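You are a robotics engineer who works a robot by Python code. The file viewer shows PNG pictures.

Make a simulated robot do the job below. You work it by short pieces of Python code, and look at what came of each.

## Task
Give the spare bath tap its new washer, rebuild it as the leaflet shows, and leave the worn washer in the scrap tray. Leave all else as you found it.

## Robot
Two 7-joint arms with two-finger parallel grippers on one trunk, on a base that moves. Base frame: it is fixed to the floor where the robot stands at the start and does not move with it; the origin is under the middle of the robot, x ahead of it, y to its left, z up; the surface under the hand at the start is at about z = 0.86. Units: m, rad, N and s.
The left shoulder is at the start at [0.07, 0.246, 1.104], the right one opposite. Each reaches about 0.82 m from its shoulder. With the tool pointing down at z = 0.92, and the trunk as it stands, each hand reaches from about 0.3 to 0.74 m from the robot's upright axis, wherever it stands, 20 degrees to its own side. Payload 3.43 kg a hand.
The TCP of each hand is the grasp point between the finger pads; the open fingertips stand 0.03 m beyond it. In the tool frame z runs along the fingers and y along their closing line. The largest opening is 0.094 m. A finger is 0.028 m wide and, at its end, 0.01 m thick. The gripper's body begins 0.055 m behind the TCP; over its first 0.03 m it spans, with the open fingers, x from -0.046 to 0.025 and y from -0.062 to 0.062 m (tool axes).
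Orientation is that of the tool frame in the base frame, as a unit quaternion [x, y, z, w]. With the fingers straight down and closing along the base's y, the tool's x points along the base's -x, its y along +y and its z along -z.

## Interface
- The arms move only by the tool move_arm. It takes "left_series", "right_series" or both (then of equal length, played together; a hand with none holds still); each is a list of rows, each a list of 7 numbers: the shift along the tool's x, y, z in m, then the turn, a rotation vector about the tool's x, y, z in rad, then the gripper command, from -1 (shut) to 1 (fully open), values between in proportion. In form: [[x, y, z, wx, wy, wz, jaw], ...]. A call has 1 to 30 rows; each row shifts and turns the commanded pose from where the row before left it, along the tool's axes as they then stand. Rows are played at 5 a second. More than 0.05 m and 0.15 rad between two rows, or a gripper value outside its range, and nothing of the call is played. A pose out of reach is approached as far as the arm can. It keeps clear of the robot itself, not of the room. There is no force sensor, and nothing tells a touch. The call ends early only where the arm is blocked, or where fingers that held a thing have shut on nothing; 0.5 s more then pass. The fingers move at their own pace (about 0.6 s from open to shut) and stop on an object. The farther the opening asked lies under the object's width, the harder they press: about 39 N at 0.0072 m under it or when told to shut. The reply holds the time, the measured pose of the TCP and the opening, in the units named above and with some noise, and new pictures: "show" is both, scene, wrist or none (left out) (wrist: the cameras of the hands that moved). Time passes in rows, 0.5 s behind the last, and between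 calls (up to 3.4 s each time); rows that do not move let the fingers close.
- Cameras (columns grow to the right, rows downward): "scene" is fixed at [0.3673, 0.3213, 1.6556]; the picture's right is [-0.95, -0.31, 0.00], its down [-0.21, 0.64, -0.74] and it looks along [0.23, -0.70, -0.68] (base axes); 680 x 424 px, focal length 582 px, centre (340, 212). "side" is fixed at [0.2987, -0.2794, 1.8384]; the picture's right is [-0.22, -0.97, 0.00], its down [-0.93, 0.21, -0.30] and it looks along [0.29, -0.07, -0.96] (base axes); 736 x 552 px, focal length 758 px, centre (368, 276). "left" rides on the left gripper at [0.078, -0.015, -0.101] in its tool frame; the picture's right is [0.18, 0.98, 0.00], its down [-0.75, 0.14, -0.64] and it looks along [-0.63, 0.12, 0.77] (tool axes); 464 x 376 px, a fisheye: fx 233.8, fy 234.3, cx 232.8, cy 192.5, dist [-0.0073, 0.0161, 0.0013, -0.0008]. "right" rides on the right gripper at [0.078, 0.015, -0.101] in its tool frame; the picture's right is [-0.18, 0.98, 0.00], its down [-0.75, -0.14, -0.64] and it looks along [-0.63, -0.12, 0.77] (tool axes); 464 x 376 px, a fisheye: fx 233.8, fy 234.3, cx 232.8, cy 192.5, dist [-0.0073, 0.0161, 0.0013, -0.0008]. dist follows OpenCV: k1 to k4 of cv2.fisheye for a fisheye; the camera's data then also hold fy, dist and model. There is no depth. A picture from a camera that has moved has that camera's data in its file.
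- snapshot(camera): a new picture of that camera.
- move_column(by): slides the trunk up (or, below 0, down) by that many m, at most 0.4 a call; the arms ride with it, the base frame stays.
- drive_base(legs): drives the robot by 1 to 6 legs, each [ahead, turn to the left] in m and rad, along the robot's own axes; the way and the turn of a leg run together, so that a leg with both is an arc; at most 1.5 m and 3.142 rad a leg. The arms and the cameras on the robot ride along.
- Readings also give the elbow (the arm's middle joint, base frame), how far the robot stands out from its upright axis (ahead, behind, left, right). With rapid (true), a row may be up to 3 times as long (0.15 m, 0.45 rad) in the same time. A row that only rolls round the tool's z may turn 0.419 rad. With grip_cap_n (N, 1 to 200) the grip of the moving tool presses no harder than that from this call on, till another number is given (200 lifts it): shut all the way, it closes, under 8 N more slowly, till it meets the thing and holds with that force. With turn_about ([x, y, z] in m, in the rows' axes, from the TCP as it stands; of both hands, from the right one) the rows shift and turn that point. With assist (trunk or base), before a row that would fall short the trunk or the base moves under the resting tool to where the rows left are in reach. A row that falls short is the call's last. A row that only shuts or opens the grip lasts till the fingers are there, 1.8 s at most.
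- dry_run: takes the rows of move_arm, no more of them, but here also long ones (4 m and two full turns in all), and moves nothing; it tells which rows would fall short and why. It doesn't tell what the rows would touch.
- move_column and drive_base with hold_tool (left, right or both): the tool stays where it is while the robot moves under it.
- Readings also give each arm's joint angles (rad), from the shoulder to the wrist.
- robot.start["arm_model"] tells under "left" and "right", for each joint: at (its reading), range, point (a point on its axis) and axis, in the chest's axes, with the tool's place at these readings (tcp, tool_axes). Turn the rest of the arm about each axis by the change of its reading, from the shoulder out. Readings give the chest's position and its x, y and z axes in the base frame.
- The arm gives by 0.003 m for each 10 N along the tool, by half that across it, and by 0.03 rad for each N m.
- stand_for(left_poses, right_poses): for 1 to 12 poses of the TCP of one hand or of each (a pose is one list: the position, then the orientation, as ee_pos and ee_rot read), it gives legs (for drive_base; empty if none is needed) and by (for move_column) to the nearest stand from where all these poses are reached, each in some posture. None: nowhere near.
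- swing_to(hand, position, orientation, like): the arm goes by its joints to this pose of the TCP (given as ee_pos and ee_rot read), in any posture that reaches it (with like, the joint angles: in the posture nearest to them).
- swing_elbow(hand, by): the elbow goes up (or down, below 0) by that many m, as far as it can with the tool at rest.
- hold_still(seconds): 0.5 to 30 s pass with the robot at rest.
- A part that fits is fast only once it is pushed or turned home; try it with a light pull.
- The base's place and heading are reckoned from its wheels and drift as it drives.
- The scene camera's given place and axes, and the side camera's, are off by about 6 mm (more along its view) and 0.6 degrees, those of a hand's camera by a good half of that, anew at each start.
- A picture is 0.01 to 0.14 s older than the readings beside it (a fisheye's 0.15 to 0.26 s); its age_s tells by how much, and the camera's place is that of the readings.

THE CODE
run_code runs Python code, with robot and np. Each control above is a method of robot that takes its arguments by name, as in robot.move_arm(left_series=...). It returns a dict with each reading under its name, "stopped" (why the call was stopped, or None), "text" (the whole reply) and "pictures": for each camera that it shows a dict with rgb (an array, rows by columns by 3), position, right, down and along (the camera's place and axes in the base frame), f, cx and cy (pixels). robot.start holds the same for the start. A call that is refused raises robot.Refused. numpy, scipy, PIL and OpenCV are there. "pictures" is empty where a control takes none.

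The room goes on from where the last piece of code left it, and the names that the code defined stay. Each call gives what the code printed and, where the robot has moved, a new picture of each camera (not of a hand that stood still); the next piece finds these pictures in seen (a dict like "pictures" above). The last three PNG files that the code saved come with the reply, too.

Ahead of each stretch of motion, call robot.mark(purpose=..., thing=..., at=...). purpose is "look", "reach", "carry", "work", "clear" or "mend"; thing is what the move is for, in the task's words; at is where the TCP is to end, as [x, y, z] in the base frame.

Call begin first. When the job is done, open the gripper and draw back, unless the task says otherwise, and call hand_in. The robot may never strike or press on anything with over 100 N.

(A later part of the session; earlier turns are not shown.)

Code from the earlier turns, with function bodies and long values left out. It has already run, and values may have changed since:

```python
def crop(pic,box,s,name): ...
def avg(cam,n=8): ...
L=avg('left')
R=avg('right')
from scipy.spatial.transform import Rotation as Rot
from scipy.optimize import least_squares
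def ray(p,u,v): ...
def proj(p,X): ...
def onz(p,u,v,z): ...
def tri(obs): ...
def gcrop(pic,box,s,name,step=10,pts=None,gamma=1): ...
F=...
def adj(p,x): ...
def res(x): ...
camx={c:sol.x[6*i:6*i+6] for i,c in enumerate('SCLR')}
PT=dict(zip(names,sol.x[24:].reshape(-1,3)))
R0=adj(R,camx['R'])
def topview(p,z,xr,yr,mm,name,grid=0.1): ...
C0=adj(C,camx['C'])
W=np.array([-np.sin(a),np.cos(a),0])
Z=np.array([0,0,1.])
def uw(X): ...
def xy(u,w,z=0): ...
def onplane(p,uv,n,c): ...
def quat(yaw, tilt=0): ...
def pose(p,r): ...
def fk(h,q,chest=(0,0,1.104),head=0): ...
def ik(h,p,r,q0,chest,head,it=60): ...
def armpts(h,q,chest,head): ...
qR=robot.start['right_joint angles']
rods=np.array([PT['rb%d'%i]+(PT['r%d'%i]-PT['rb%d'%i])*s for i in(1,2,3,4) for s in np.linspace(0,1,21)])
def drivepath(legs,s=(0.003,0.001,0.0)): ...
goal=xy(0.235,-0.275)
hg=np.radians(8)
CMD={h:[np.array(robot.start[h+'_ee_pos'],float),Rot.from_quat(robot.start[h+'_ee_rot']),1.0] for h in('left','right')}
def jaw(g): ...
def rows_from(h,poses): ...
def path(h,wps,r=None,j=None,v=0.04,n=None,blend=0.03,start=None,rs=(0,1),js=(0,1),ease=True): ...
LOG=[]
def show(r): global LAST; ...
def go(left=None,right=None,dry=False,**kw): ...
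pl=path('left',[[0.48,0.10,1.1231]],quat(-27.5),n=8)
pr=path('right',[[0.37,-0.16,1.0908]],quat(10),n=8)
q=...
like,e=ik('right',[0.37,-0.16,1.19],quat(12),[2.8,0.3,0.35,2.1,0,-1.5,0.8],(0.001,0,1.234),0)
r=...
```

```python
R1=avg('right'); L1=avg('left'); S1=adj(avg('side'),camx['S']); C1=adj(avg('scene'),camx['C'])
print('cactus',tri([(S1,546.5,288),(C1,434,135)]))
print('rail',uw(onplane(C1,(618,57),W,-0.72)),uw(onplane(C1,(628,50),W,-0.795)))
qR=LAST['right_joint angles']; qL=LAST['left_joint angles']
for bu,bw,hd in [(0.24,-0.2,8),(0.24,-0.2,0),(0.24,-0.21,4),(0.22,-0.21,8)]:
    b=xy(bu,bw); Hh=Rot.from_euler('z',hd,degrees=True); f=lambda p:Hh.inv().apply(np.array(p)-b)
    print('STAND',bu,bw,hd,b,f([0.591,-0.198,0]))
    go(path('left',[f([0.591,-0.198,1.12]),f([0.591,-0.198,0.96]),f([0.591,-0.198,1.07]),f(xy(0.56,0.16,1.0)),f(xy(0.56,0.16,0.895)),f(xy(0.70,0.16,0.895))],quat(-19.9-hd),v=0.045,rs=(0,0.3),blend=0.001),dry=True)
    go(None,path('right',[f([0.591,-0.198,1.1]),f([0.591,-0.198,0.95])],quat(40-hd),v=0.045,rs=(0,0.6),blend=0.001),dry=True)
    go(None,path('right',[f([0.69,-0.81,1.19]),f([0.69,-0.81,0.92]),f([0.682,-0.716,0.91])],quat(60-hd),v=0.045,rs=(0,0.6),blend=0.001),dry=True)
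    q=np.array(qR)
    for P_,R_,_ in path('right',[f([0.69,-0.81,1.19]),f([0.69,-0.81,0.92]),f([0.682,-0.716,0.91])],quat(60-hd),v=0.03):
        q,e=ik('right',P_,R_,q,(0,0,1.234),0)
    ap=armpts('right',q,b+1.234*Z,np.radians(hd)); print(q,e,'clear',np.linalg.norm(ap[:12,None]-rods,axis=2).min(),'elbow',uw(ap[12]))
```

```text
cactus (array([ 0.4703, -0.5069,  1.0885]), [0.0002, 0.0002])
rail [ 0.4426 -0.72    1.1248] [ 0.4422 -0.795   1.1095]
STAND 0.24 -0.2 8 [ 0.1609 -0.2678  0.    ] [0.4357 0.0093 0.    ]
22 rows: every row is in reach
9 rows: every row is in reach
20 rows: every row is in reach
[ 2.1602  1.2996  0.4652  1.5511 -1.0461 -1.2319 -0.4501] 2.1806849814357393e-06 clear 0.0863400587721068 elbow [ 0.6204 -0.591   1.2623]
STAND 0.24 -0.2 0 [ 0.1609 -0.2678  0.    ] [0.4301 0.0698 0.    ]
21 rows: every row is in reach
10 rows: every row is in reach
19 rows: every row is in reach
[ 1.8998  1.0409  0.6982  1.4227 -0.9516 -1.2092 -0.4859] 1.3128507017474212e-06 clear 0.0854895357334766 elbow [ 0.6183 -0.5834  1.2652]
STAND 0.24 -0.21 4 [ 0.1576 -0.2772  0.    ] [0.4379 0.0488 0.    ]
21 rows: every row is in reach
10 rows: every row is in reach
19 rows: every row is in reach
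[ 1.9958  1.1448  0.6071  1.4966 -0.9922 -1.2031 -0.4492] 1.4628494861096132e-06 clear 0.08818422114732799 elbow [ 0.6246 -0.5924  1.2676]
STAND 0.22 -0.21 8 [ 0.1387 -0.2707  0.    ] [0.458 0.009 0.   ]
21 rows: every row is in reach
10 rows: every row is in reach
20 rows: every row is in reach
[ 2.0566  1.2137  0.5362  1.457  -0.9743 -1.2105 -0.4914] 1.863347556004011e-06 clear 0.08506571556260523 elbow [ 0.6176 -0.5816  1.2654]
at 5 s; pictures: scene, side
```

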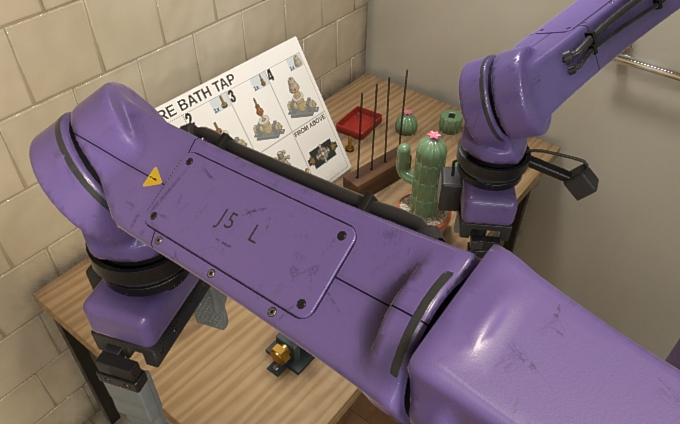

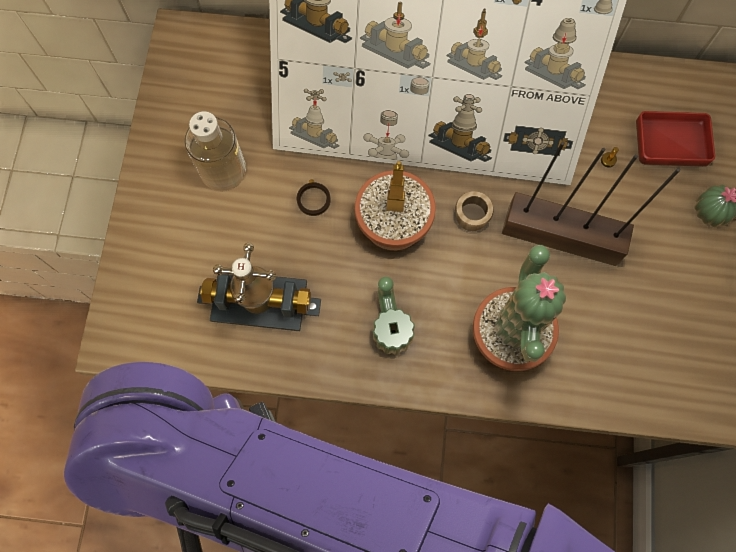

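```python
robot.mark(purpose='reach',thing='spare bath tap',at=[0.72,-0.11,1.253])
r=robot.drive_base(legs=[[0,-1.053],[0.315,0],[0,1.157]])
def sync(r,hs=('left','right')):
    for h in hs: CMD[h]=[np.array(r[h+'_ee_pos'],float),Rot.from_quat(r[h+'_ee_rot']),CMD[h][2]]
sync(r); show(r); print(r['text'])
```

```text
t 12.5 stopped None base [0.1596, -0.2745, 0.076] chest [0.1561, -0.2754, 1.2341]
left [ 0.7229 -0.1292  1.2541] err mm [0. 0. 0.] rot [0. 0. 0.] gap 0.094 q [2.51, -0.052, 0.394, 1.072, 0.354, -1.763, 0.918] elb [0.3976, -0.0379, 1.4478]
right [ 0.5357 -0.4061  1.1883] err mm [0. 0. 0.] rot [0. 0. 0.] gap 0.0943 q [2.794, 0.716, 0.761, 2.176, -0.323, -1.56, 1.229] elb [0.3559, -0.6824, 1.4461]
time: 12.5
left_ee_pos: [0.7229, -0.1292, 1.2541]
left_ee_rot: [-0.038, 0.999, 0.0, 0.0]
left_finger_gap: 0.094
left_joint angles: [2.51, -0.052, 0.394, 1.072, 0.354, -1.763, 0.918]
left_elbow: [0.3976, -0.0379, 1.4478]
right_ee_pos: [0.5357, -0.4061, 1.1883]
right_ee_rot: [-0.142, 0.99, 0.001, 0.0]
right_finger_gap: 0.0943
right_joint angles: [2.794, 0.716, 0.761, 2.176, -0.323, -1.56, 1.229]
right_elbow: [0.3559, -0.6824, 1.4461]
trunk travel left (down, up): [-0.815, 0.025]
robot x, y, heading: [0.1596, -0.2745, 0.076]
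stands out: [0.638, 0.272, 0.309, 0.498]
chest position: [0.1561, -0.2754, 1.2341]
chest axes: [[0.9971, 0.0763, -0.0001], [-0.0763, 0.9971, 0.0005], [0.0001, -0.0004, 1.0]]
at 13 s; pictures: scene, right, left, side
```

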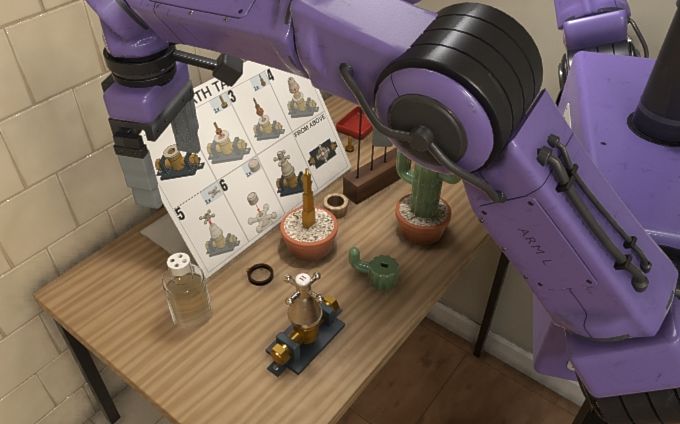

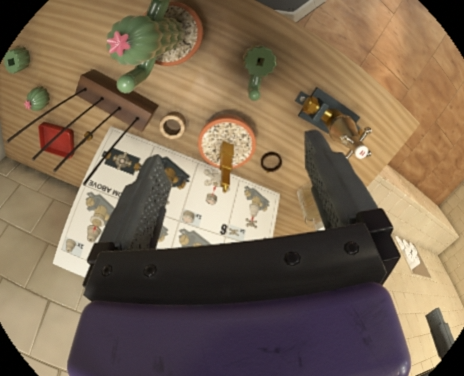

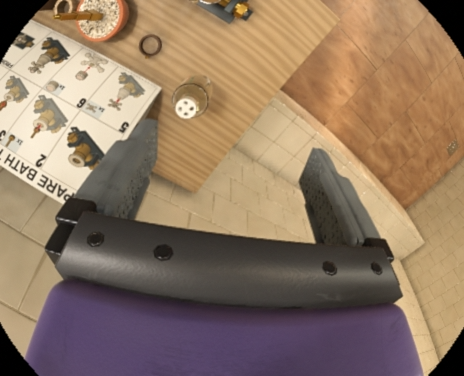

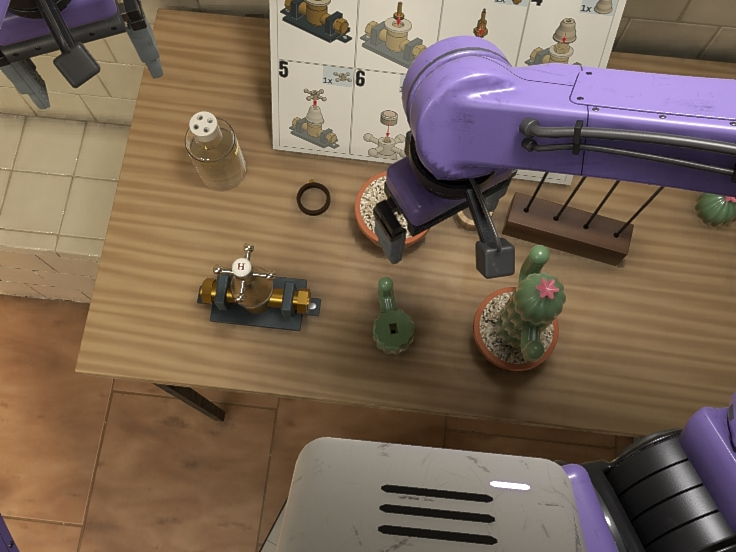

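```python
def avg(cam,n=8):
    ps=[robot.snapshot(camera=cam)['pictures'][cam] for i in range(n)]
    p=dict(ps[-1]); p['rgb']=np.clip(np.mean([q['rgb'].astype(float) for q in ps],0)+.5,0,255).astype(np.uint8)
    p['sd']=np.std([q['position'] for q in ps],0)
    p['position']=np.mean([q['position'] for q in ps],0)
    M=Rot.from_matrix(np.mean([np.c_[q['right'],q['down'],q['along']] for q in ps],0)).as_matrix()
    p['right'],p['down'],p['along']=M.T
    return p
R2=avg('right'); L2=avg('left'); C2=avg('scene',16); S2=avg('side',16); print(R2['sd'])
pts=list(PT.values())
gcrop(R2,(0,0,400,230),4,'a.png',step=20,pts=pts); gcrop(L2,(0,0,280,140),5,'b.png',step=20,pts=pts); gcrop(C2,(150,240,360,390),7,'c.png')
```

```text
[0. 0. 0.]
at 13 s; pictures: a.png, b.png, c.png
```

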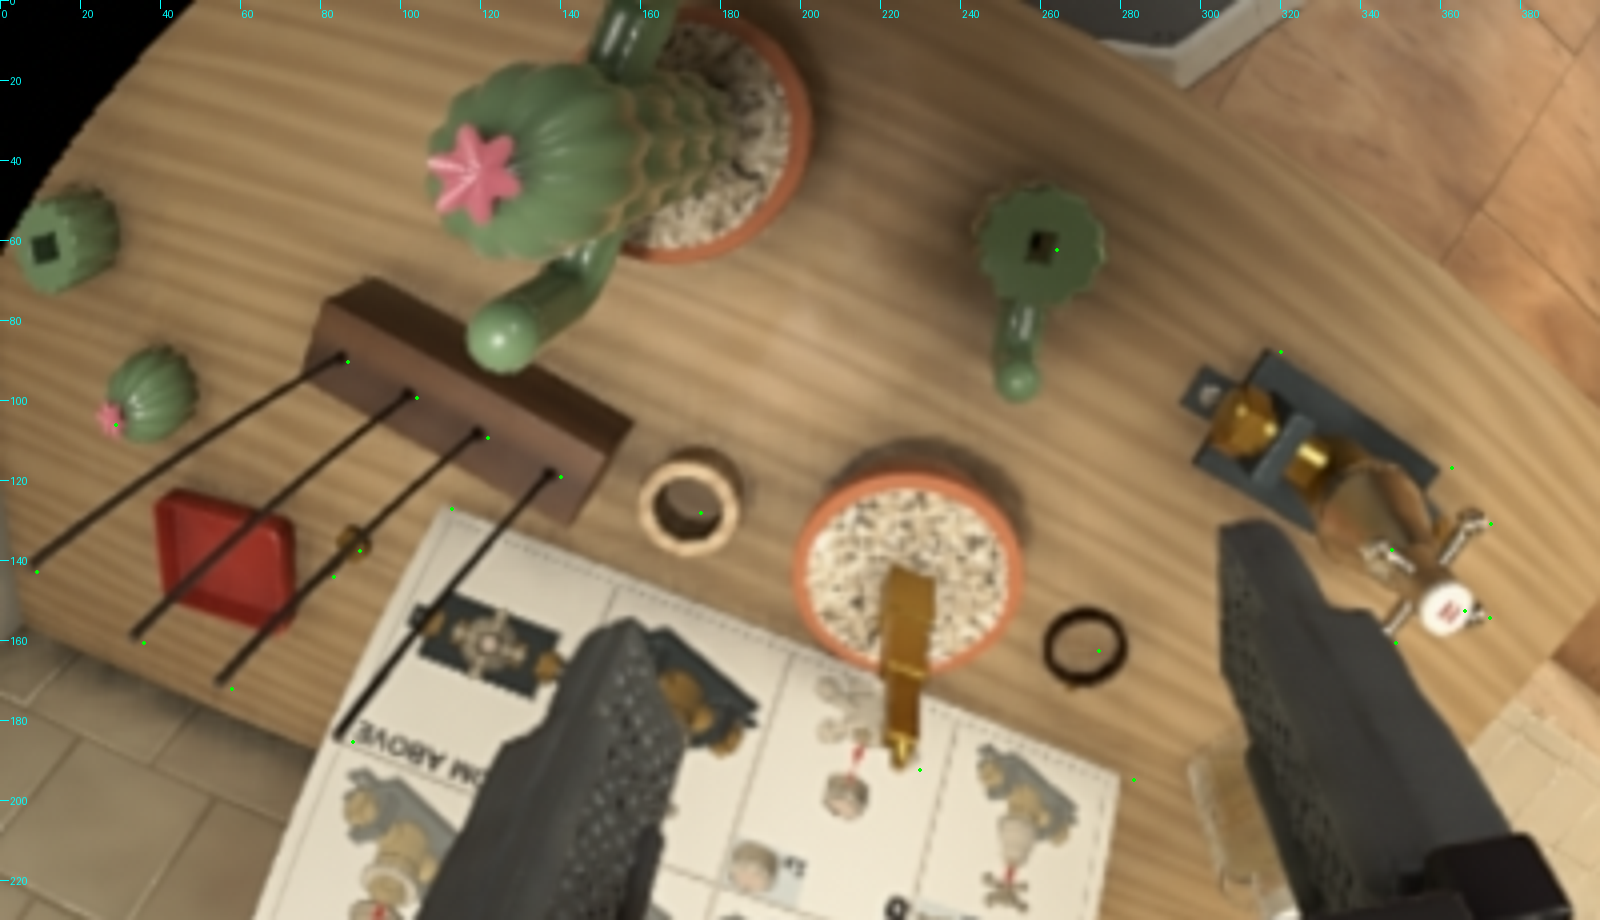

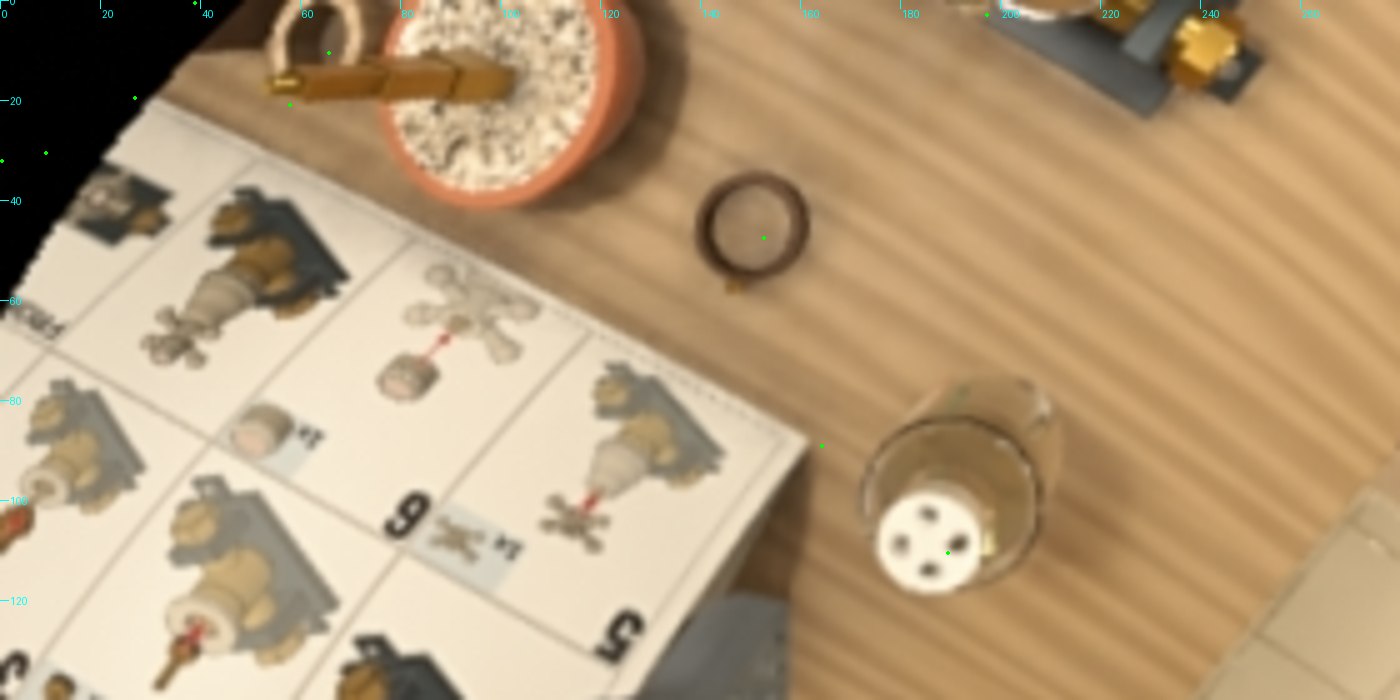

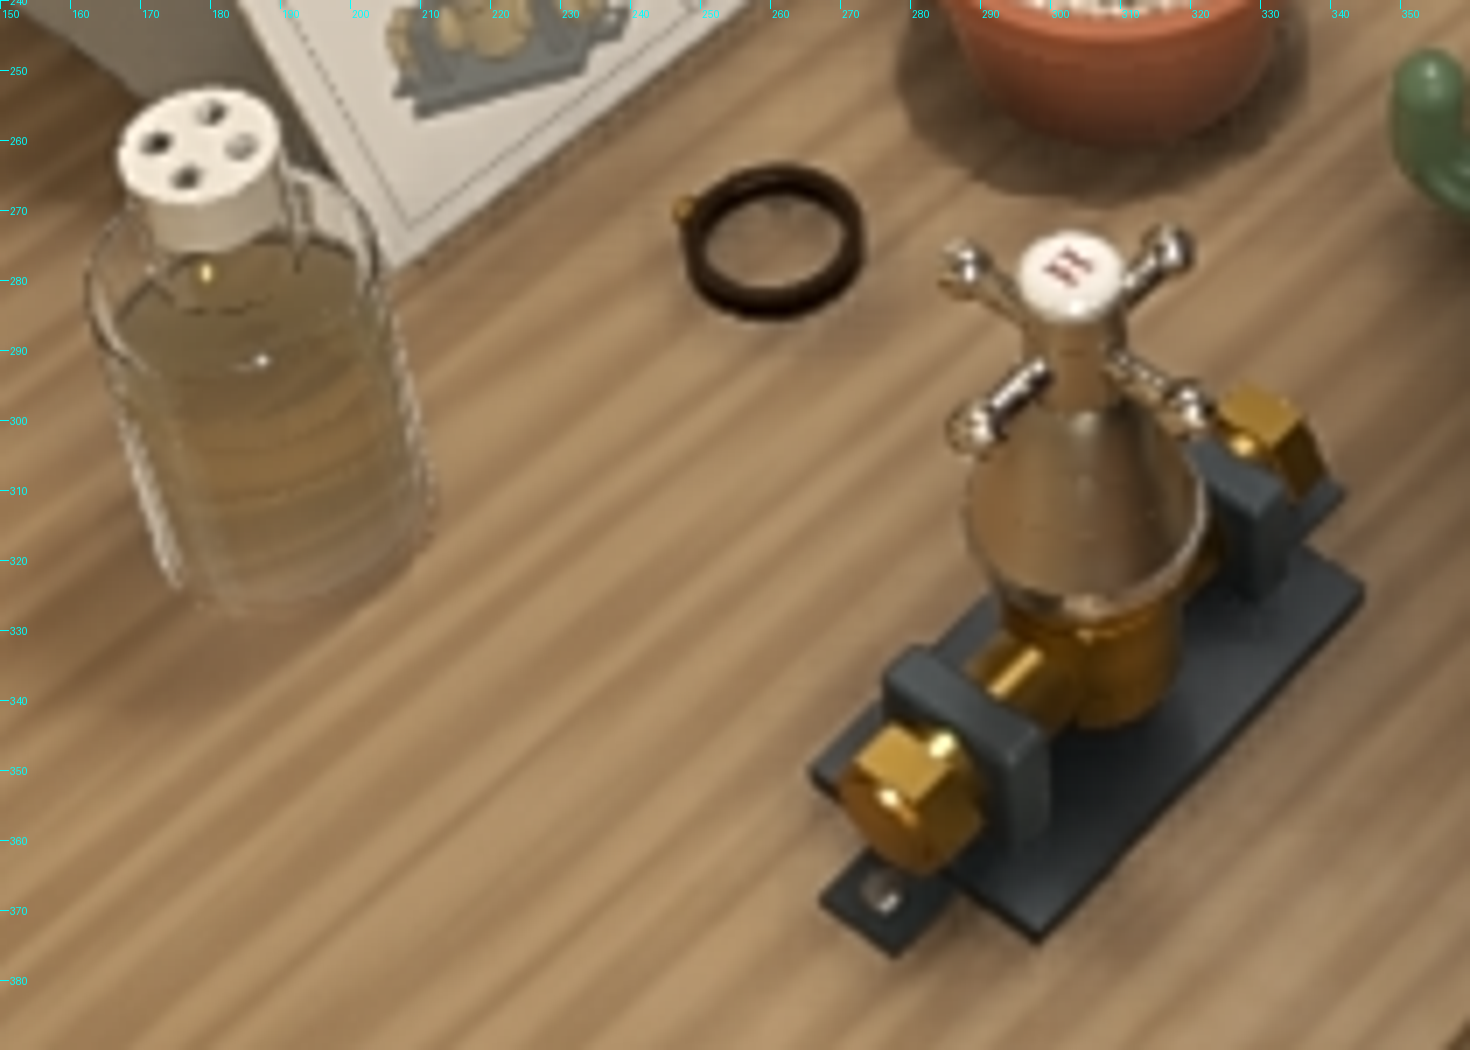

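```python
gcrop(R1,(0,100,270,270),6,'a.png',step=20,pts=pts); gcrop(L1,(0,10,150,190),7,'b.png',step=20,pts=pts); gcrop(R2,(230,40,390,190),8,'c.png')
```

```text
at 13 s; pictures: a.png, b.png, c.png
```

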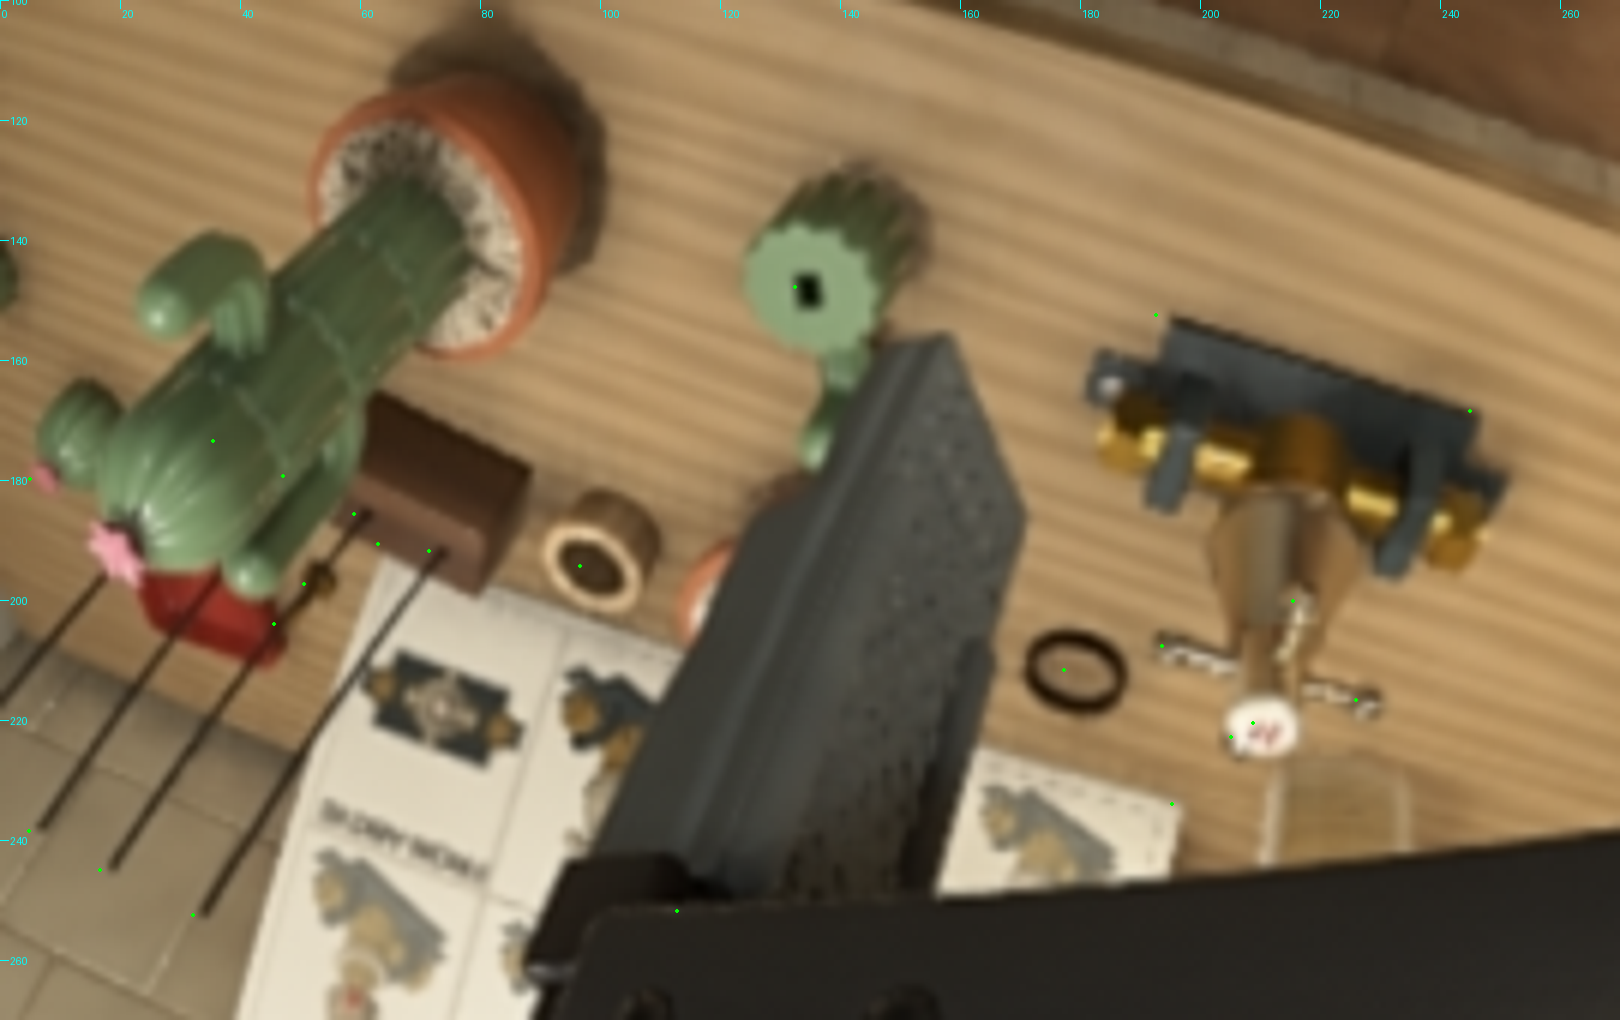

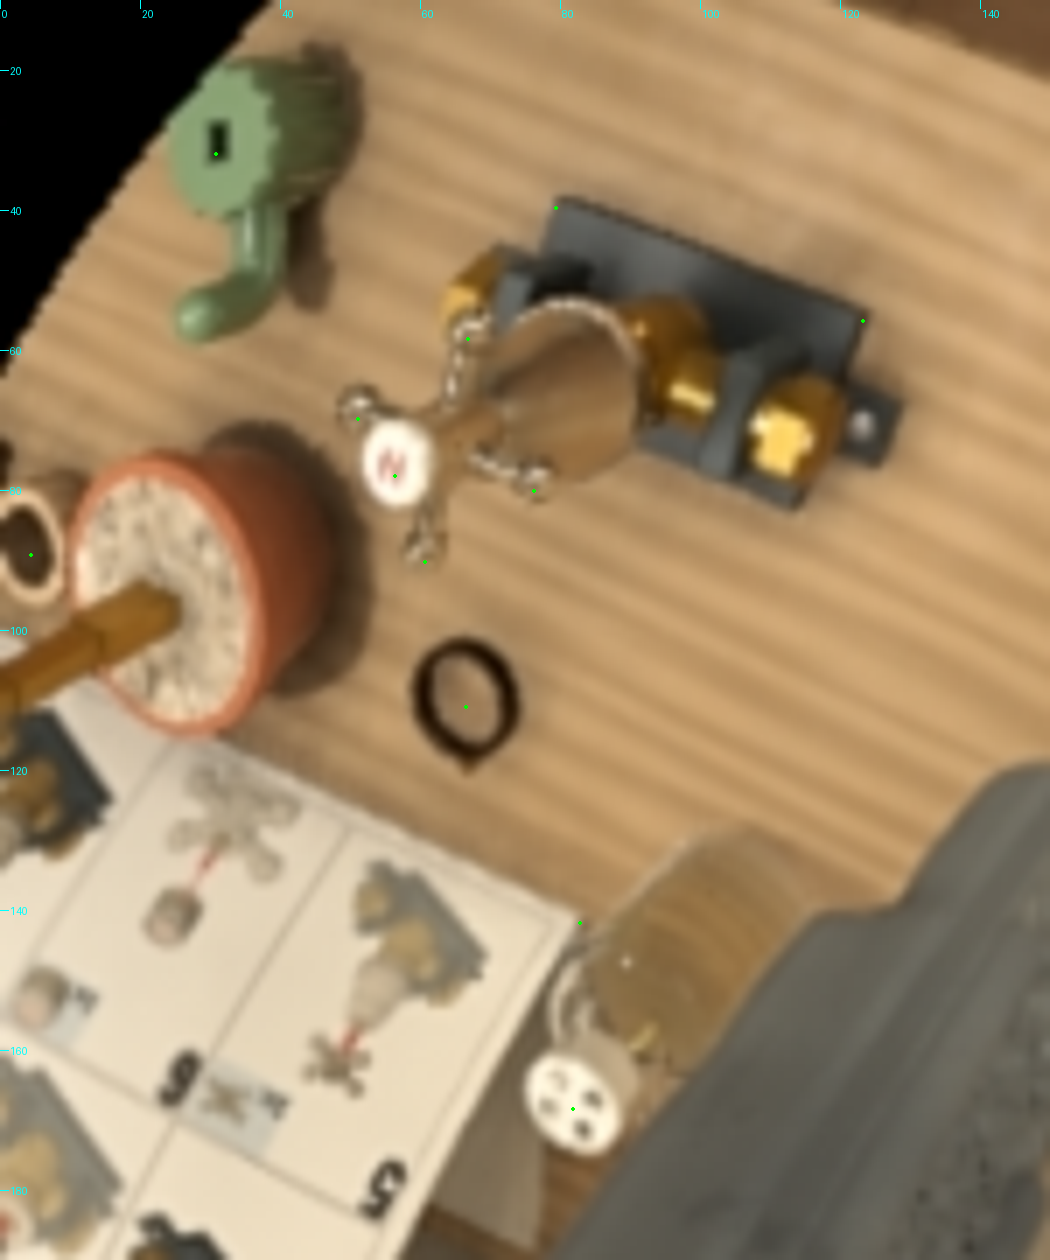

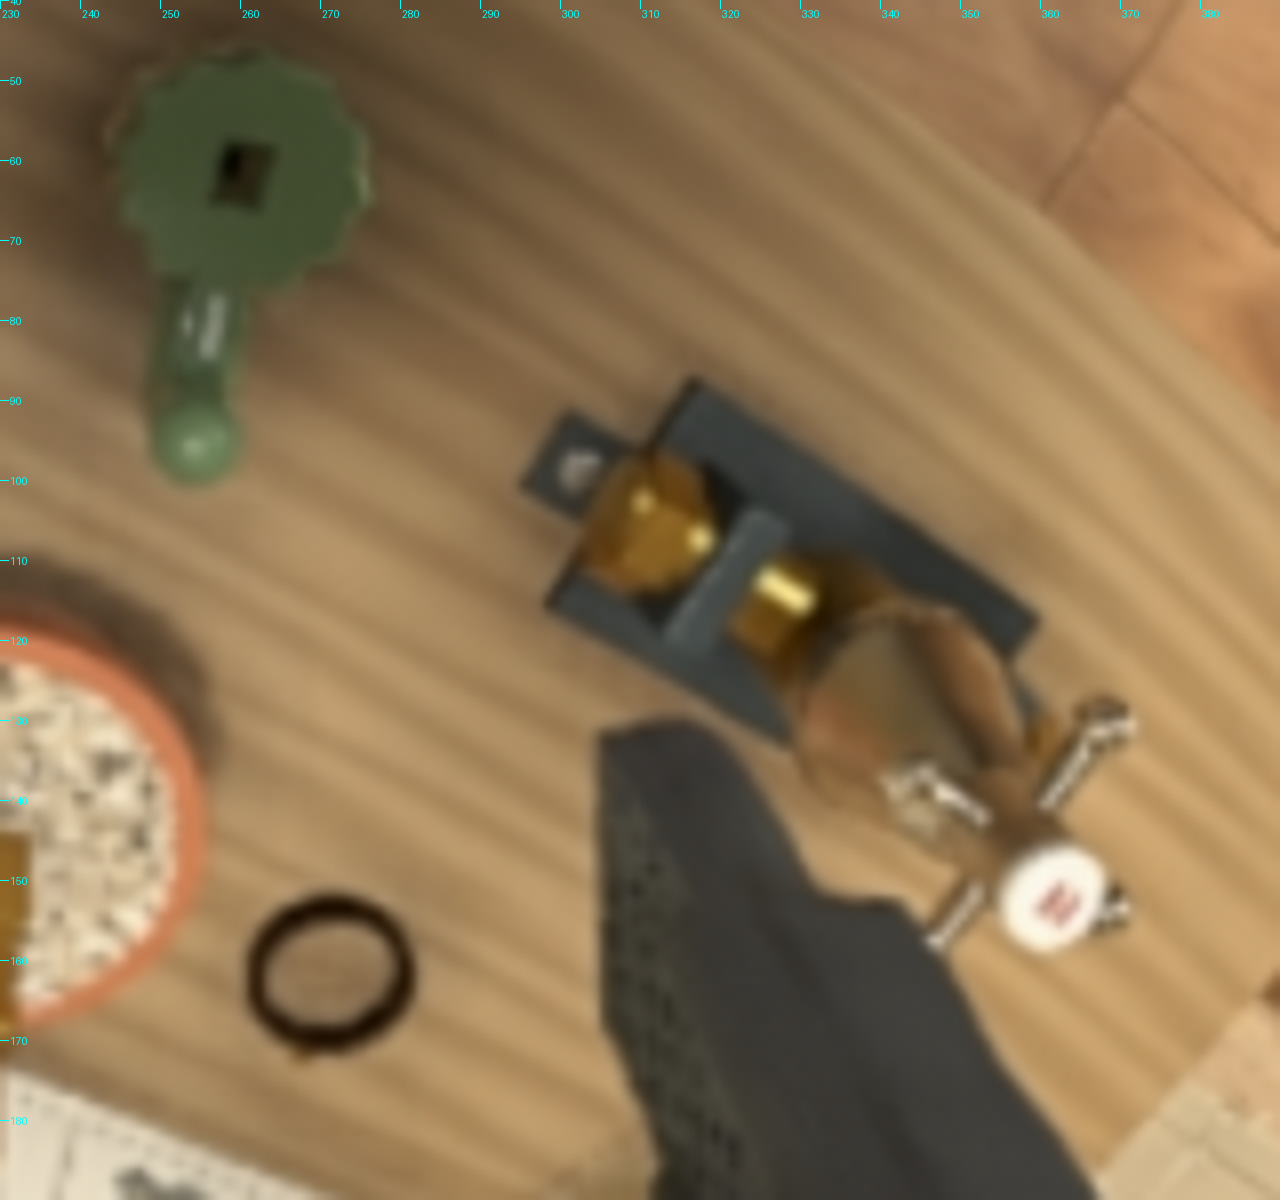

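```python
VIEWS={'S':(S2,'S',1),'C':(C2,'C',1),'L':(L,'l',1),'R':(R,'r',1),'L1':(L1,'l',1),'R1':(R1,'r',1),'L2':(L2,'l',2),'R2':(R2,'r',2)}
def add(v,box,s,**kw):
    for k,(x,y) in kw.items(): F.setdefault(k,{})[v]=(box[0]+x/s,box[1]+y/s)
add('R2',(0,0),4,rb4=(342,357),rb3=(409,394),rb2=(478,433),rb1=(550,473),r4=(32,566),r3=(133,637),r2=(219,683),r1=(337,738),flower=(110,419),wring=(689,508),leafR=(442,505),leafL=(1121,777),post=(901,763),wdisc=(353,545),cact=(474,173))
add('R2',(230,40),8,seg=(243,175),ring=(332,974),cap=(1054,899),pnr=(697,379),pnl=(1040,621),bnear=(1106,724),bright=(912,800),pfr=(545,603))
add('L2',(0,0),5,ring=(752,227),leafL=(808,440),bottle=(930,541),post=(272,85))
add('C',(150,240),7,bottle=(198,145),leafL=(398,268),pnl=(1039,932),pfl=(808,768))
add('R1',(0,100),6,seg=(808,290),ring=(1076,672),cap=(1262,729),pnr=(1172,320),pnl=(1479,416),bleft=(1366,704),bright=(1167,648),leafL=(1183,805),wring=(592,568),rb1=(443,552),rb2=(368,515),r1=(204,914),r2=(111,869),r3=(41,828),wdisc=(316,583),cact=(115,552),leafR=(392,546))
add('L1',(0,10),7,seg=(218,141),ring=(466,698),cap=(396,463),pnr=(558,198),pnl=(867,314),pfl=(793,511),bright=(357,407),bfar=(424,548),bleft=(534,479),bnear=(470,328),leafL=(580,915),bottle=(573,1103))
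add('S',(0,0),1,cact=(546.5,288)); add('C',(0,0),1,cact=(434,135)); add('S',(180,220),7,pfr=(888,417)); add('L',(0,20),5,pfl=(414,411))
del F['leafR']['R1']
def mount(p,x):
    M=np.c_[p['right'],p['down'],p['along']]; return adj(p,np.r_[M@x[:3],M@x[3:]])
def odo(p,x):
    c=np.array([0.16,-0.274,0]); r=Rot.from_rotvec([0,0,x[2]]); return adj(p,np.r_[r.apply(p['position']-c)+c+[x[0],x[1],0]-p['position'],0,0,x[2]])
def bundle():
    global PT,CAL,CAMS
    vn=list(VIEWS); nm=[k for k in F if len(F[k])>1]; nv=len(vn)
    X0=np.array([tri([(VIEWS[c][0],*uv) for c,uv in F[k].items()])[0] for k in nm])
    idx={v:[i for i,k in enumerate(nm) if v in F[k]] for v in vn}; ob={v:np.array([F[nm[i]][v] for i in idx[v]]) for v in vn}
    def mk(x):
        cc={}
        for i,v in enumerate(vn):
            p,t,st=VIEWS[v]
            if t=='l': p=mount(p,x[:6])
            if t=='r': p=mount(p,x[6:12])
            p=adj(p,x[15+6*i:21+6*i])
            if st==1: p=odo(p,x[12:15])
            cc[v]=p
        return cc
    def res(x):
        cc=mk(x); X=x[15+6*nv:].reshape(-1,3); r=[((proj(cc[v],X[idx[v]])-ob[v])/0.4).ravel() for v in vn if idx[v]]
        r+=[x[:3]/0.002,x[3:6]/0.004,x[6:9]/0.002,x[9:12]/0.004,x[12:15]/0.03]
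        for i,v in enumerate(vn):
            s=(0.004,0.007) if VIEWS[v][1] in 'SC' else (0.0008,0.002)
            r+=[x[15+6*i:18+6*i]/s[0],x[18+6*i:21+6*i]/s[1]]
        return np.concatenate(r)
    s=least_squares(res,np.r_[np.zeros(15+6*nv),X0.ravel()],loss='soft_l1',f_scale=2,x_scale=0.001); x=s.x
    CAL={'left':x[:6],'right':x[6:12]}; CAMS=mk(x); PT=dict(zip(nm,x[15+6*nv:].reshape(-1,3)))
    print('cost',s.cost,len(s.fun),'mount',x[:12].reshape(2,6),'odo',x[12:15])
    for i,v in enumerate(vn): print(v,x[15+6*i:21+6*i])
bundle()
for k in PT: print(k,PT[k],uw(PT[k]))
def toolpts(h,pts,r=None):
    r=r or LAST; return np.array(r[h+'_ee_pos'])+Rot.from_quat(r[h+'_ee_rot']).apply(pts)
tips=lambda g:np.array([[sx*0.014,sy*g/2,0.03] for sy in(-1,1) for sx in(1,-1)])
print(proj(R2,toolpts('right',tips(0.0943))),proj(mount(R2,CAL['right']),toolpts('right',tips(0.0943))))
gcrop(mount(R2,CAL['right']),(100,110,370,260),5,'a.png',pts=toolpts('right',tips(0.0943)))
gcrop(mount(L2,CAL['left']),(100,100,370,250),5,'b.png',pts=toolpts('left',tips(0.094)))
```

```text
cost 55.368043000797385 319 mount [[-0.0008  0.0004  0.0028 -0.0002  0.002  -0.0038]
 [ 0.0007 -0.001  -0.0027 -0.0013 -0.002  -0.0008]] odo [-0.0008 -0.0046 -0.0052]
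S [ 0.0004 -0.0003 -0.0017  0.0026  0.0001 -0.0041]
C [-0.0002 -0.0024  0.0039 -0.0032  0.0056  0.0062]
L [-0.      0.0005 -0.0005  0.0015 -0.0005  0.0007]
R [-0.0003  0.0002 -0.0001  0.0021 -0.0004 -0.0003]
L1 [ 0.     -0.0002  0.0003 -0.001   0.0002  0.0001]
R1 [ 0.0003 -0.0004 -0.0001 -0.0043  0.0017 -0.0007]
L2 [ 0.0003 -0.0003 -0.0001 -0.0006  0.0001  0.0001]
R2 [-0.0003  0.0003  0.0003  0.0007 -0.0022  0.0008]
cap [ 0.5911 -0.2045  1.0118] [0.6254 0.0013 1.0118]
bfar [ 0.6205 -0.2149  0.9906] [0.6567 0.0012 0.9906]
bleft [ 0.6016 -0.1748  0.9917] [0.6256 0.0327 0.9917]
bright [ 0.5804 -0.233   0.9917] [ 0.6247 -0.0292  0.9917]
bnear [ 0.5613 -0.1931  0.9913] [0.5936 0.0023 0.9913]
seg [ 0.5052 -0.3654  0.9025] [ 0.5973 -0.179   0.9025]
ring [ 0.7165 -0.3051  0.8671] [ 0.777  -0.0525  0.8671]
pnr [ 0.539  -0.2481  0.8685] [ 0.5906 -0.0571  0.8685]
pnl [ 0.5786 -0.1364  0.8688] [0.5913 0.0615 0.8688]
r1 [ 0.6125 -0.5703  1.1088] [ 0.766  -0.3371  1.1088]
r2 [ 0.5965 -0.6109  1.108 ] [ 0.7642 -0.3807  1.108 ]
r3 [ 0.5813 -0.642   1.1075] [ 0.7601 -0.4151  1.1075]
r4 [ 0.5556 -0.6794  1.1082] [ 0.7481 -0.4589  1.1082]
rb1 [ 0.6166 -0.572   0.9115] [ 0.7704 -0.3374  0.9115]
rb2 [ 0.5967 -0.6063  0.9115] [ 0.7629 -0.3764  0.9115]
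rb3 [ 0.5766 -0.6413  0.9105] [ 0.7554 -0.416   0.9105]
rb4 [ 0.5563 -0.6754  0.9114] [ 0.7475 -0.4549  0.9114]
wtop [ 0.678  -0.7213  0.8983] [ 0.8775 -0.4582  0.8983]
wdisc [ 0.6787 -0.7217  0.8671] [ 0.8783 -0.4583  0.8671]
flower [ 0.5751 -0.8413  0.9116] [ 0.8198 -0.6054  0.9116]
wring [ 0.6428 -0.512   0.8891] [ 0.7754 -0.2721  0.8891]
leafL [ 0.8034 -0.2656  0.8683] [0.8461 0.0134 0.8683]
leafR [ 0.6566 -0.6596  0.8605] [ 0.837  -0.4069  0.8605]
bottle [ 0.7908 -0.1904  0.9961] [0.8095 0.0803 0.9961]
post [ 0.6588 -0.4053  1.0468] [ 0.7555 -0.166   1.0468]
cact [ 0.4678 -0.5125  1.0888] [ 0.6103 -0.3301  1.0888]
pfr [ 0.6044 -0.2717  0.8657] [ 0.6601 -0.0578  0.8657]
pfl [ 0.6459 -0.164   0.8626] [0.6639 0.0575 0.8626]
[[161.1415 149.7293]
 [174.4941 182.6541]
 [305.5732 125.6075]
 [306.2958 162.7078]] [[161.7381 151.6303]
 [174.9062 183.8759]
 [303.8764 127.9929]
 [304.7028 164.3848]]
at 13 s; pictures: a.png, b.png
```

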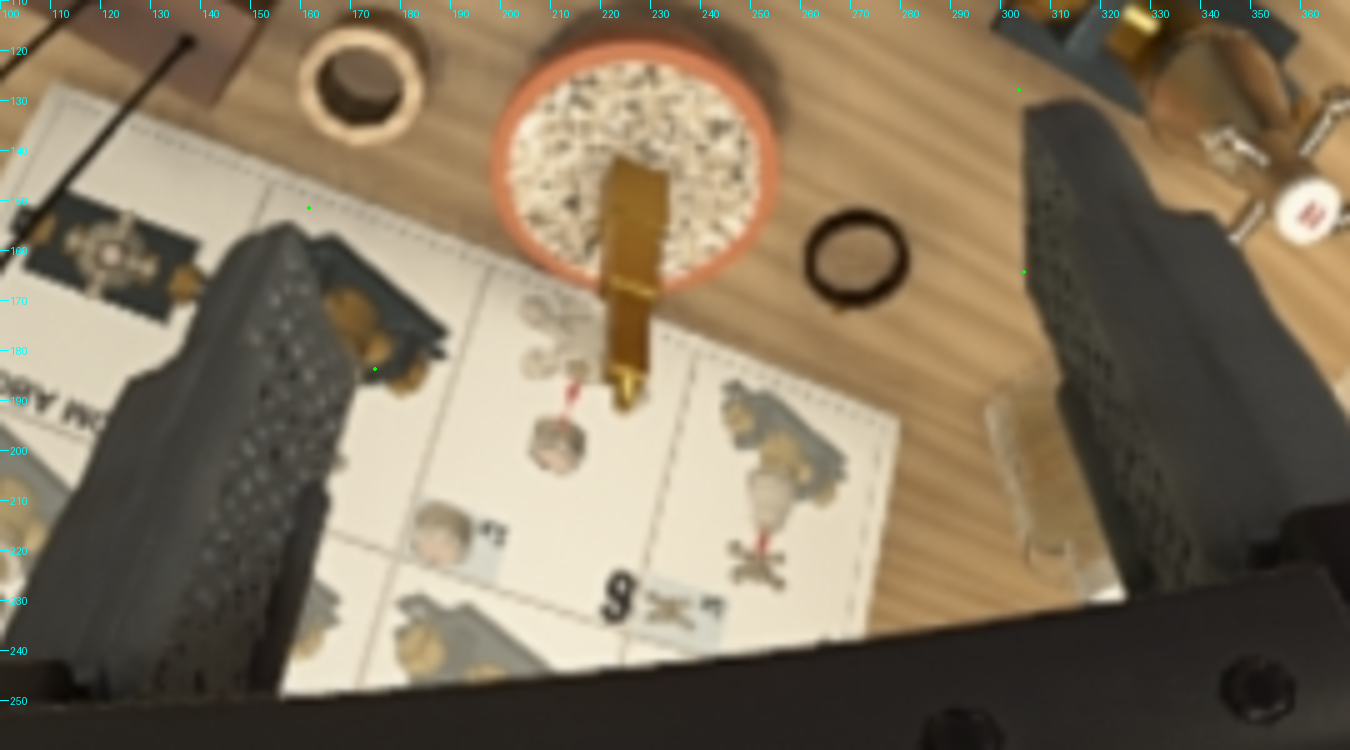

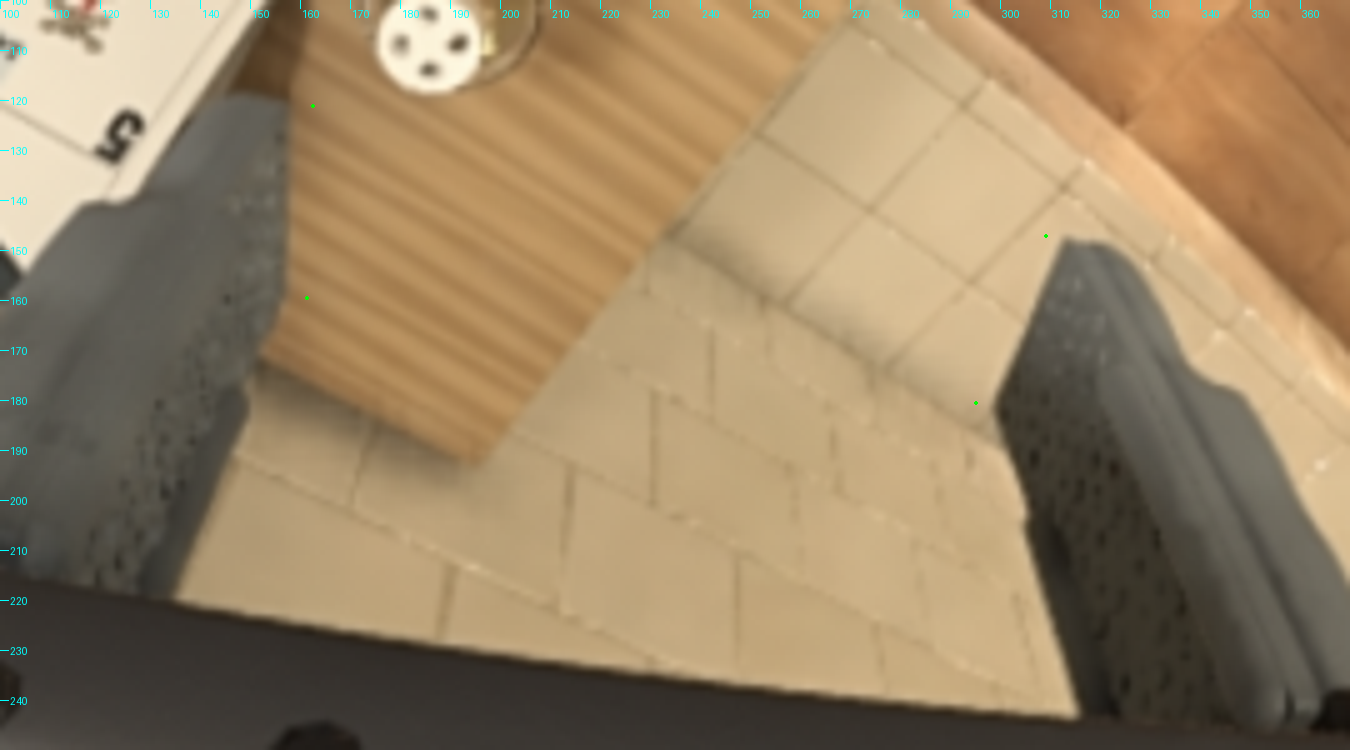

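```python
TAP=np.array([0.591,-0.204,0]); YL=-19.8; QL=quat(YL)
def at(p,z): return np.array([p[0],p[1],z])
def mark(pu,th,p): robot.mark(purpose=pu,thing=th,at=[round(float(v),4) for v in p])
CMD['left'][1]=quat(np.degrees(0.0763)); CMD['right'][1]=quat(12+np.degrees(0.0763))
mark('reach','cap of the spare bath tap',at(TAP,1.06))
r=go(path('left',[at(TAP,1.11),at(TAP,1.06)],QL,jaw(0.045),rs=(0,0.8),js=(0,0.8)))
L3=avg('left'); R3=avg('right')
gcrop(mount(L3,CAL['left']),(140,40,330,200),7,'a.png',pts=list(PT.values()))
gcrop(L3,(60,200,410,300),4,'b.png',gamma=0.6); gcrop(R3,(60,200,410,300),4,'c.png',gamma=0.5)
```

```text
t 14.7 stopped None base [0.1596, -0.2745, 0.075] chest [0.1559, -0.275, 1.2341]
left [ 0.5888 -0.2041  1.0589] err mm [-2.2 -0.1 -1.1] rot [ 0.004 -0.001  0.002] gap 0.0448 q [2.608, -0.126, 0.532, 1.854, -0.002, -0.911, 0.517] elb [0.3786, -0.0605, 1.47]
right [ 0.5355 -0.4058  1.1884] err mm [-0.2  0.3  0.1] rot [ 0.     0.    -0.001] gap 0.0943 q [2.794, 0.716, 0.761, 2.176, -0.323, -1.56, 1.229] elb [0.3559, -0.6824, 1.4461]
at 15 s; pictures: scene, left, side, a.png, b.png, c.png
```

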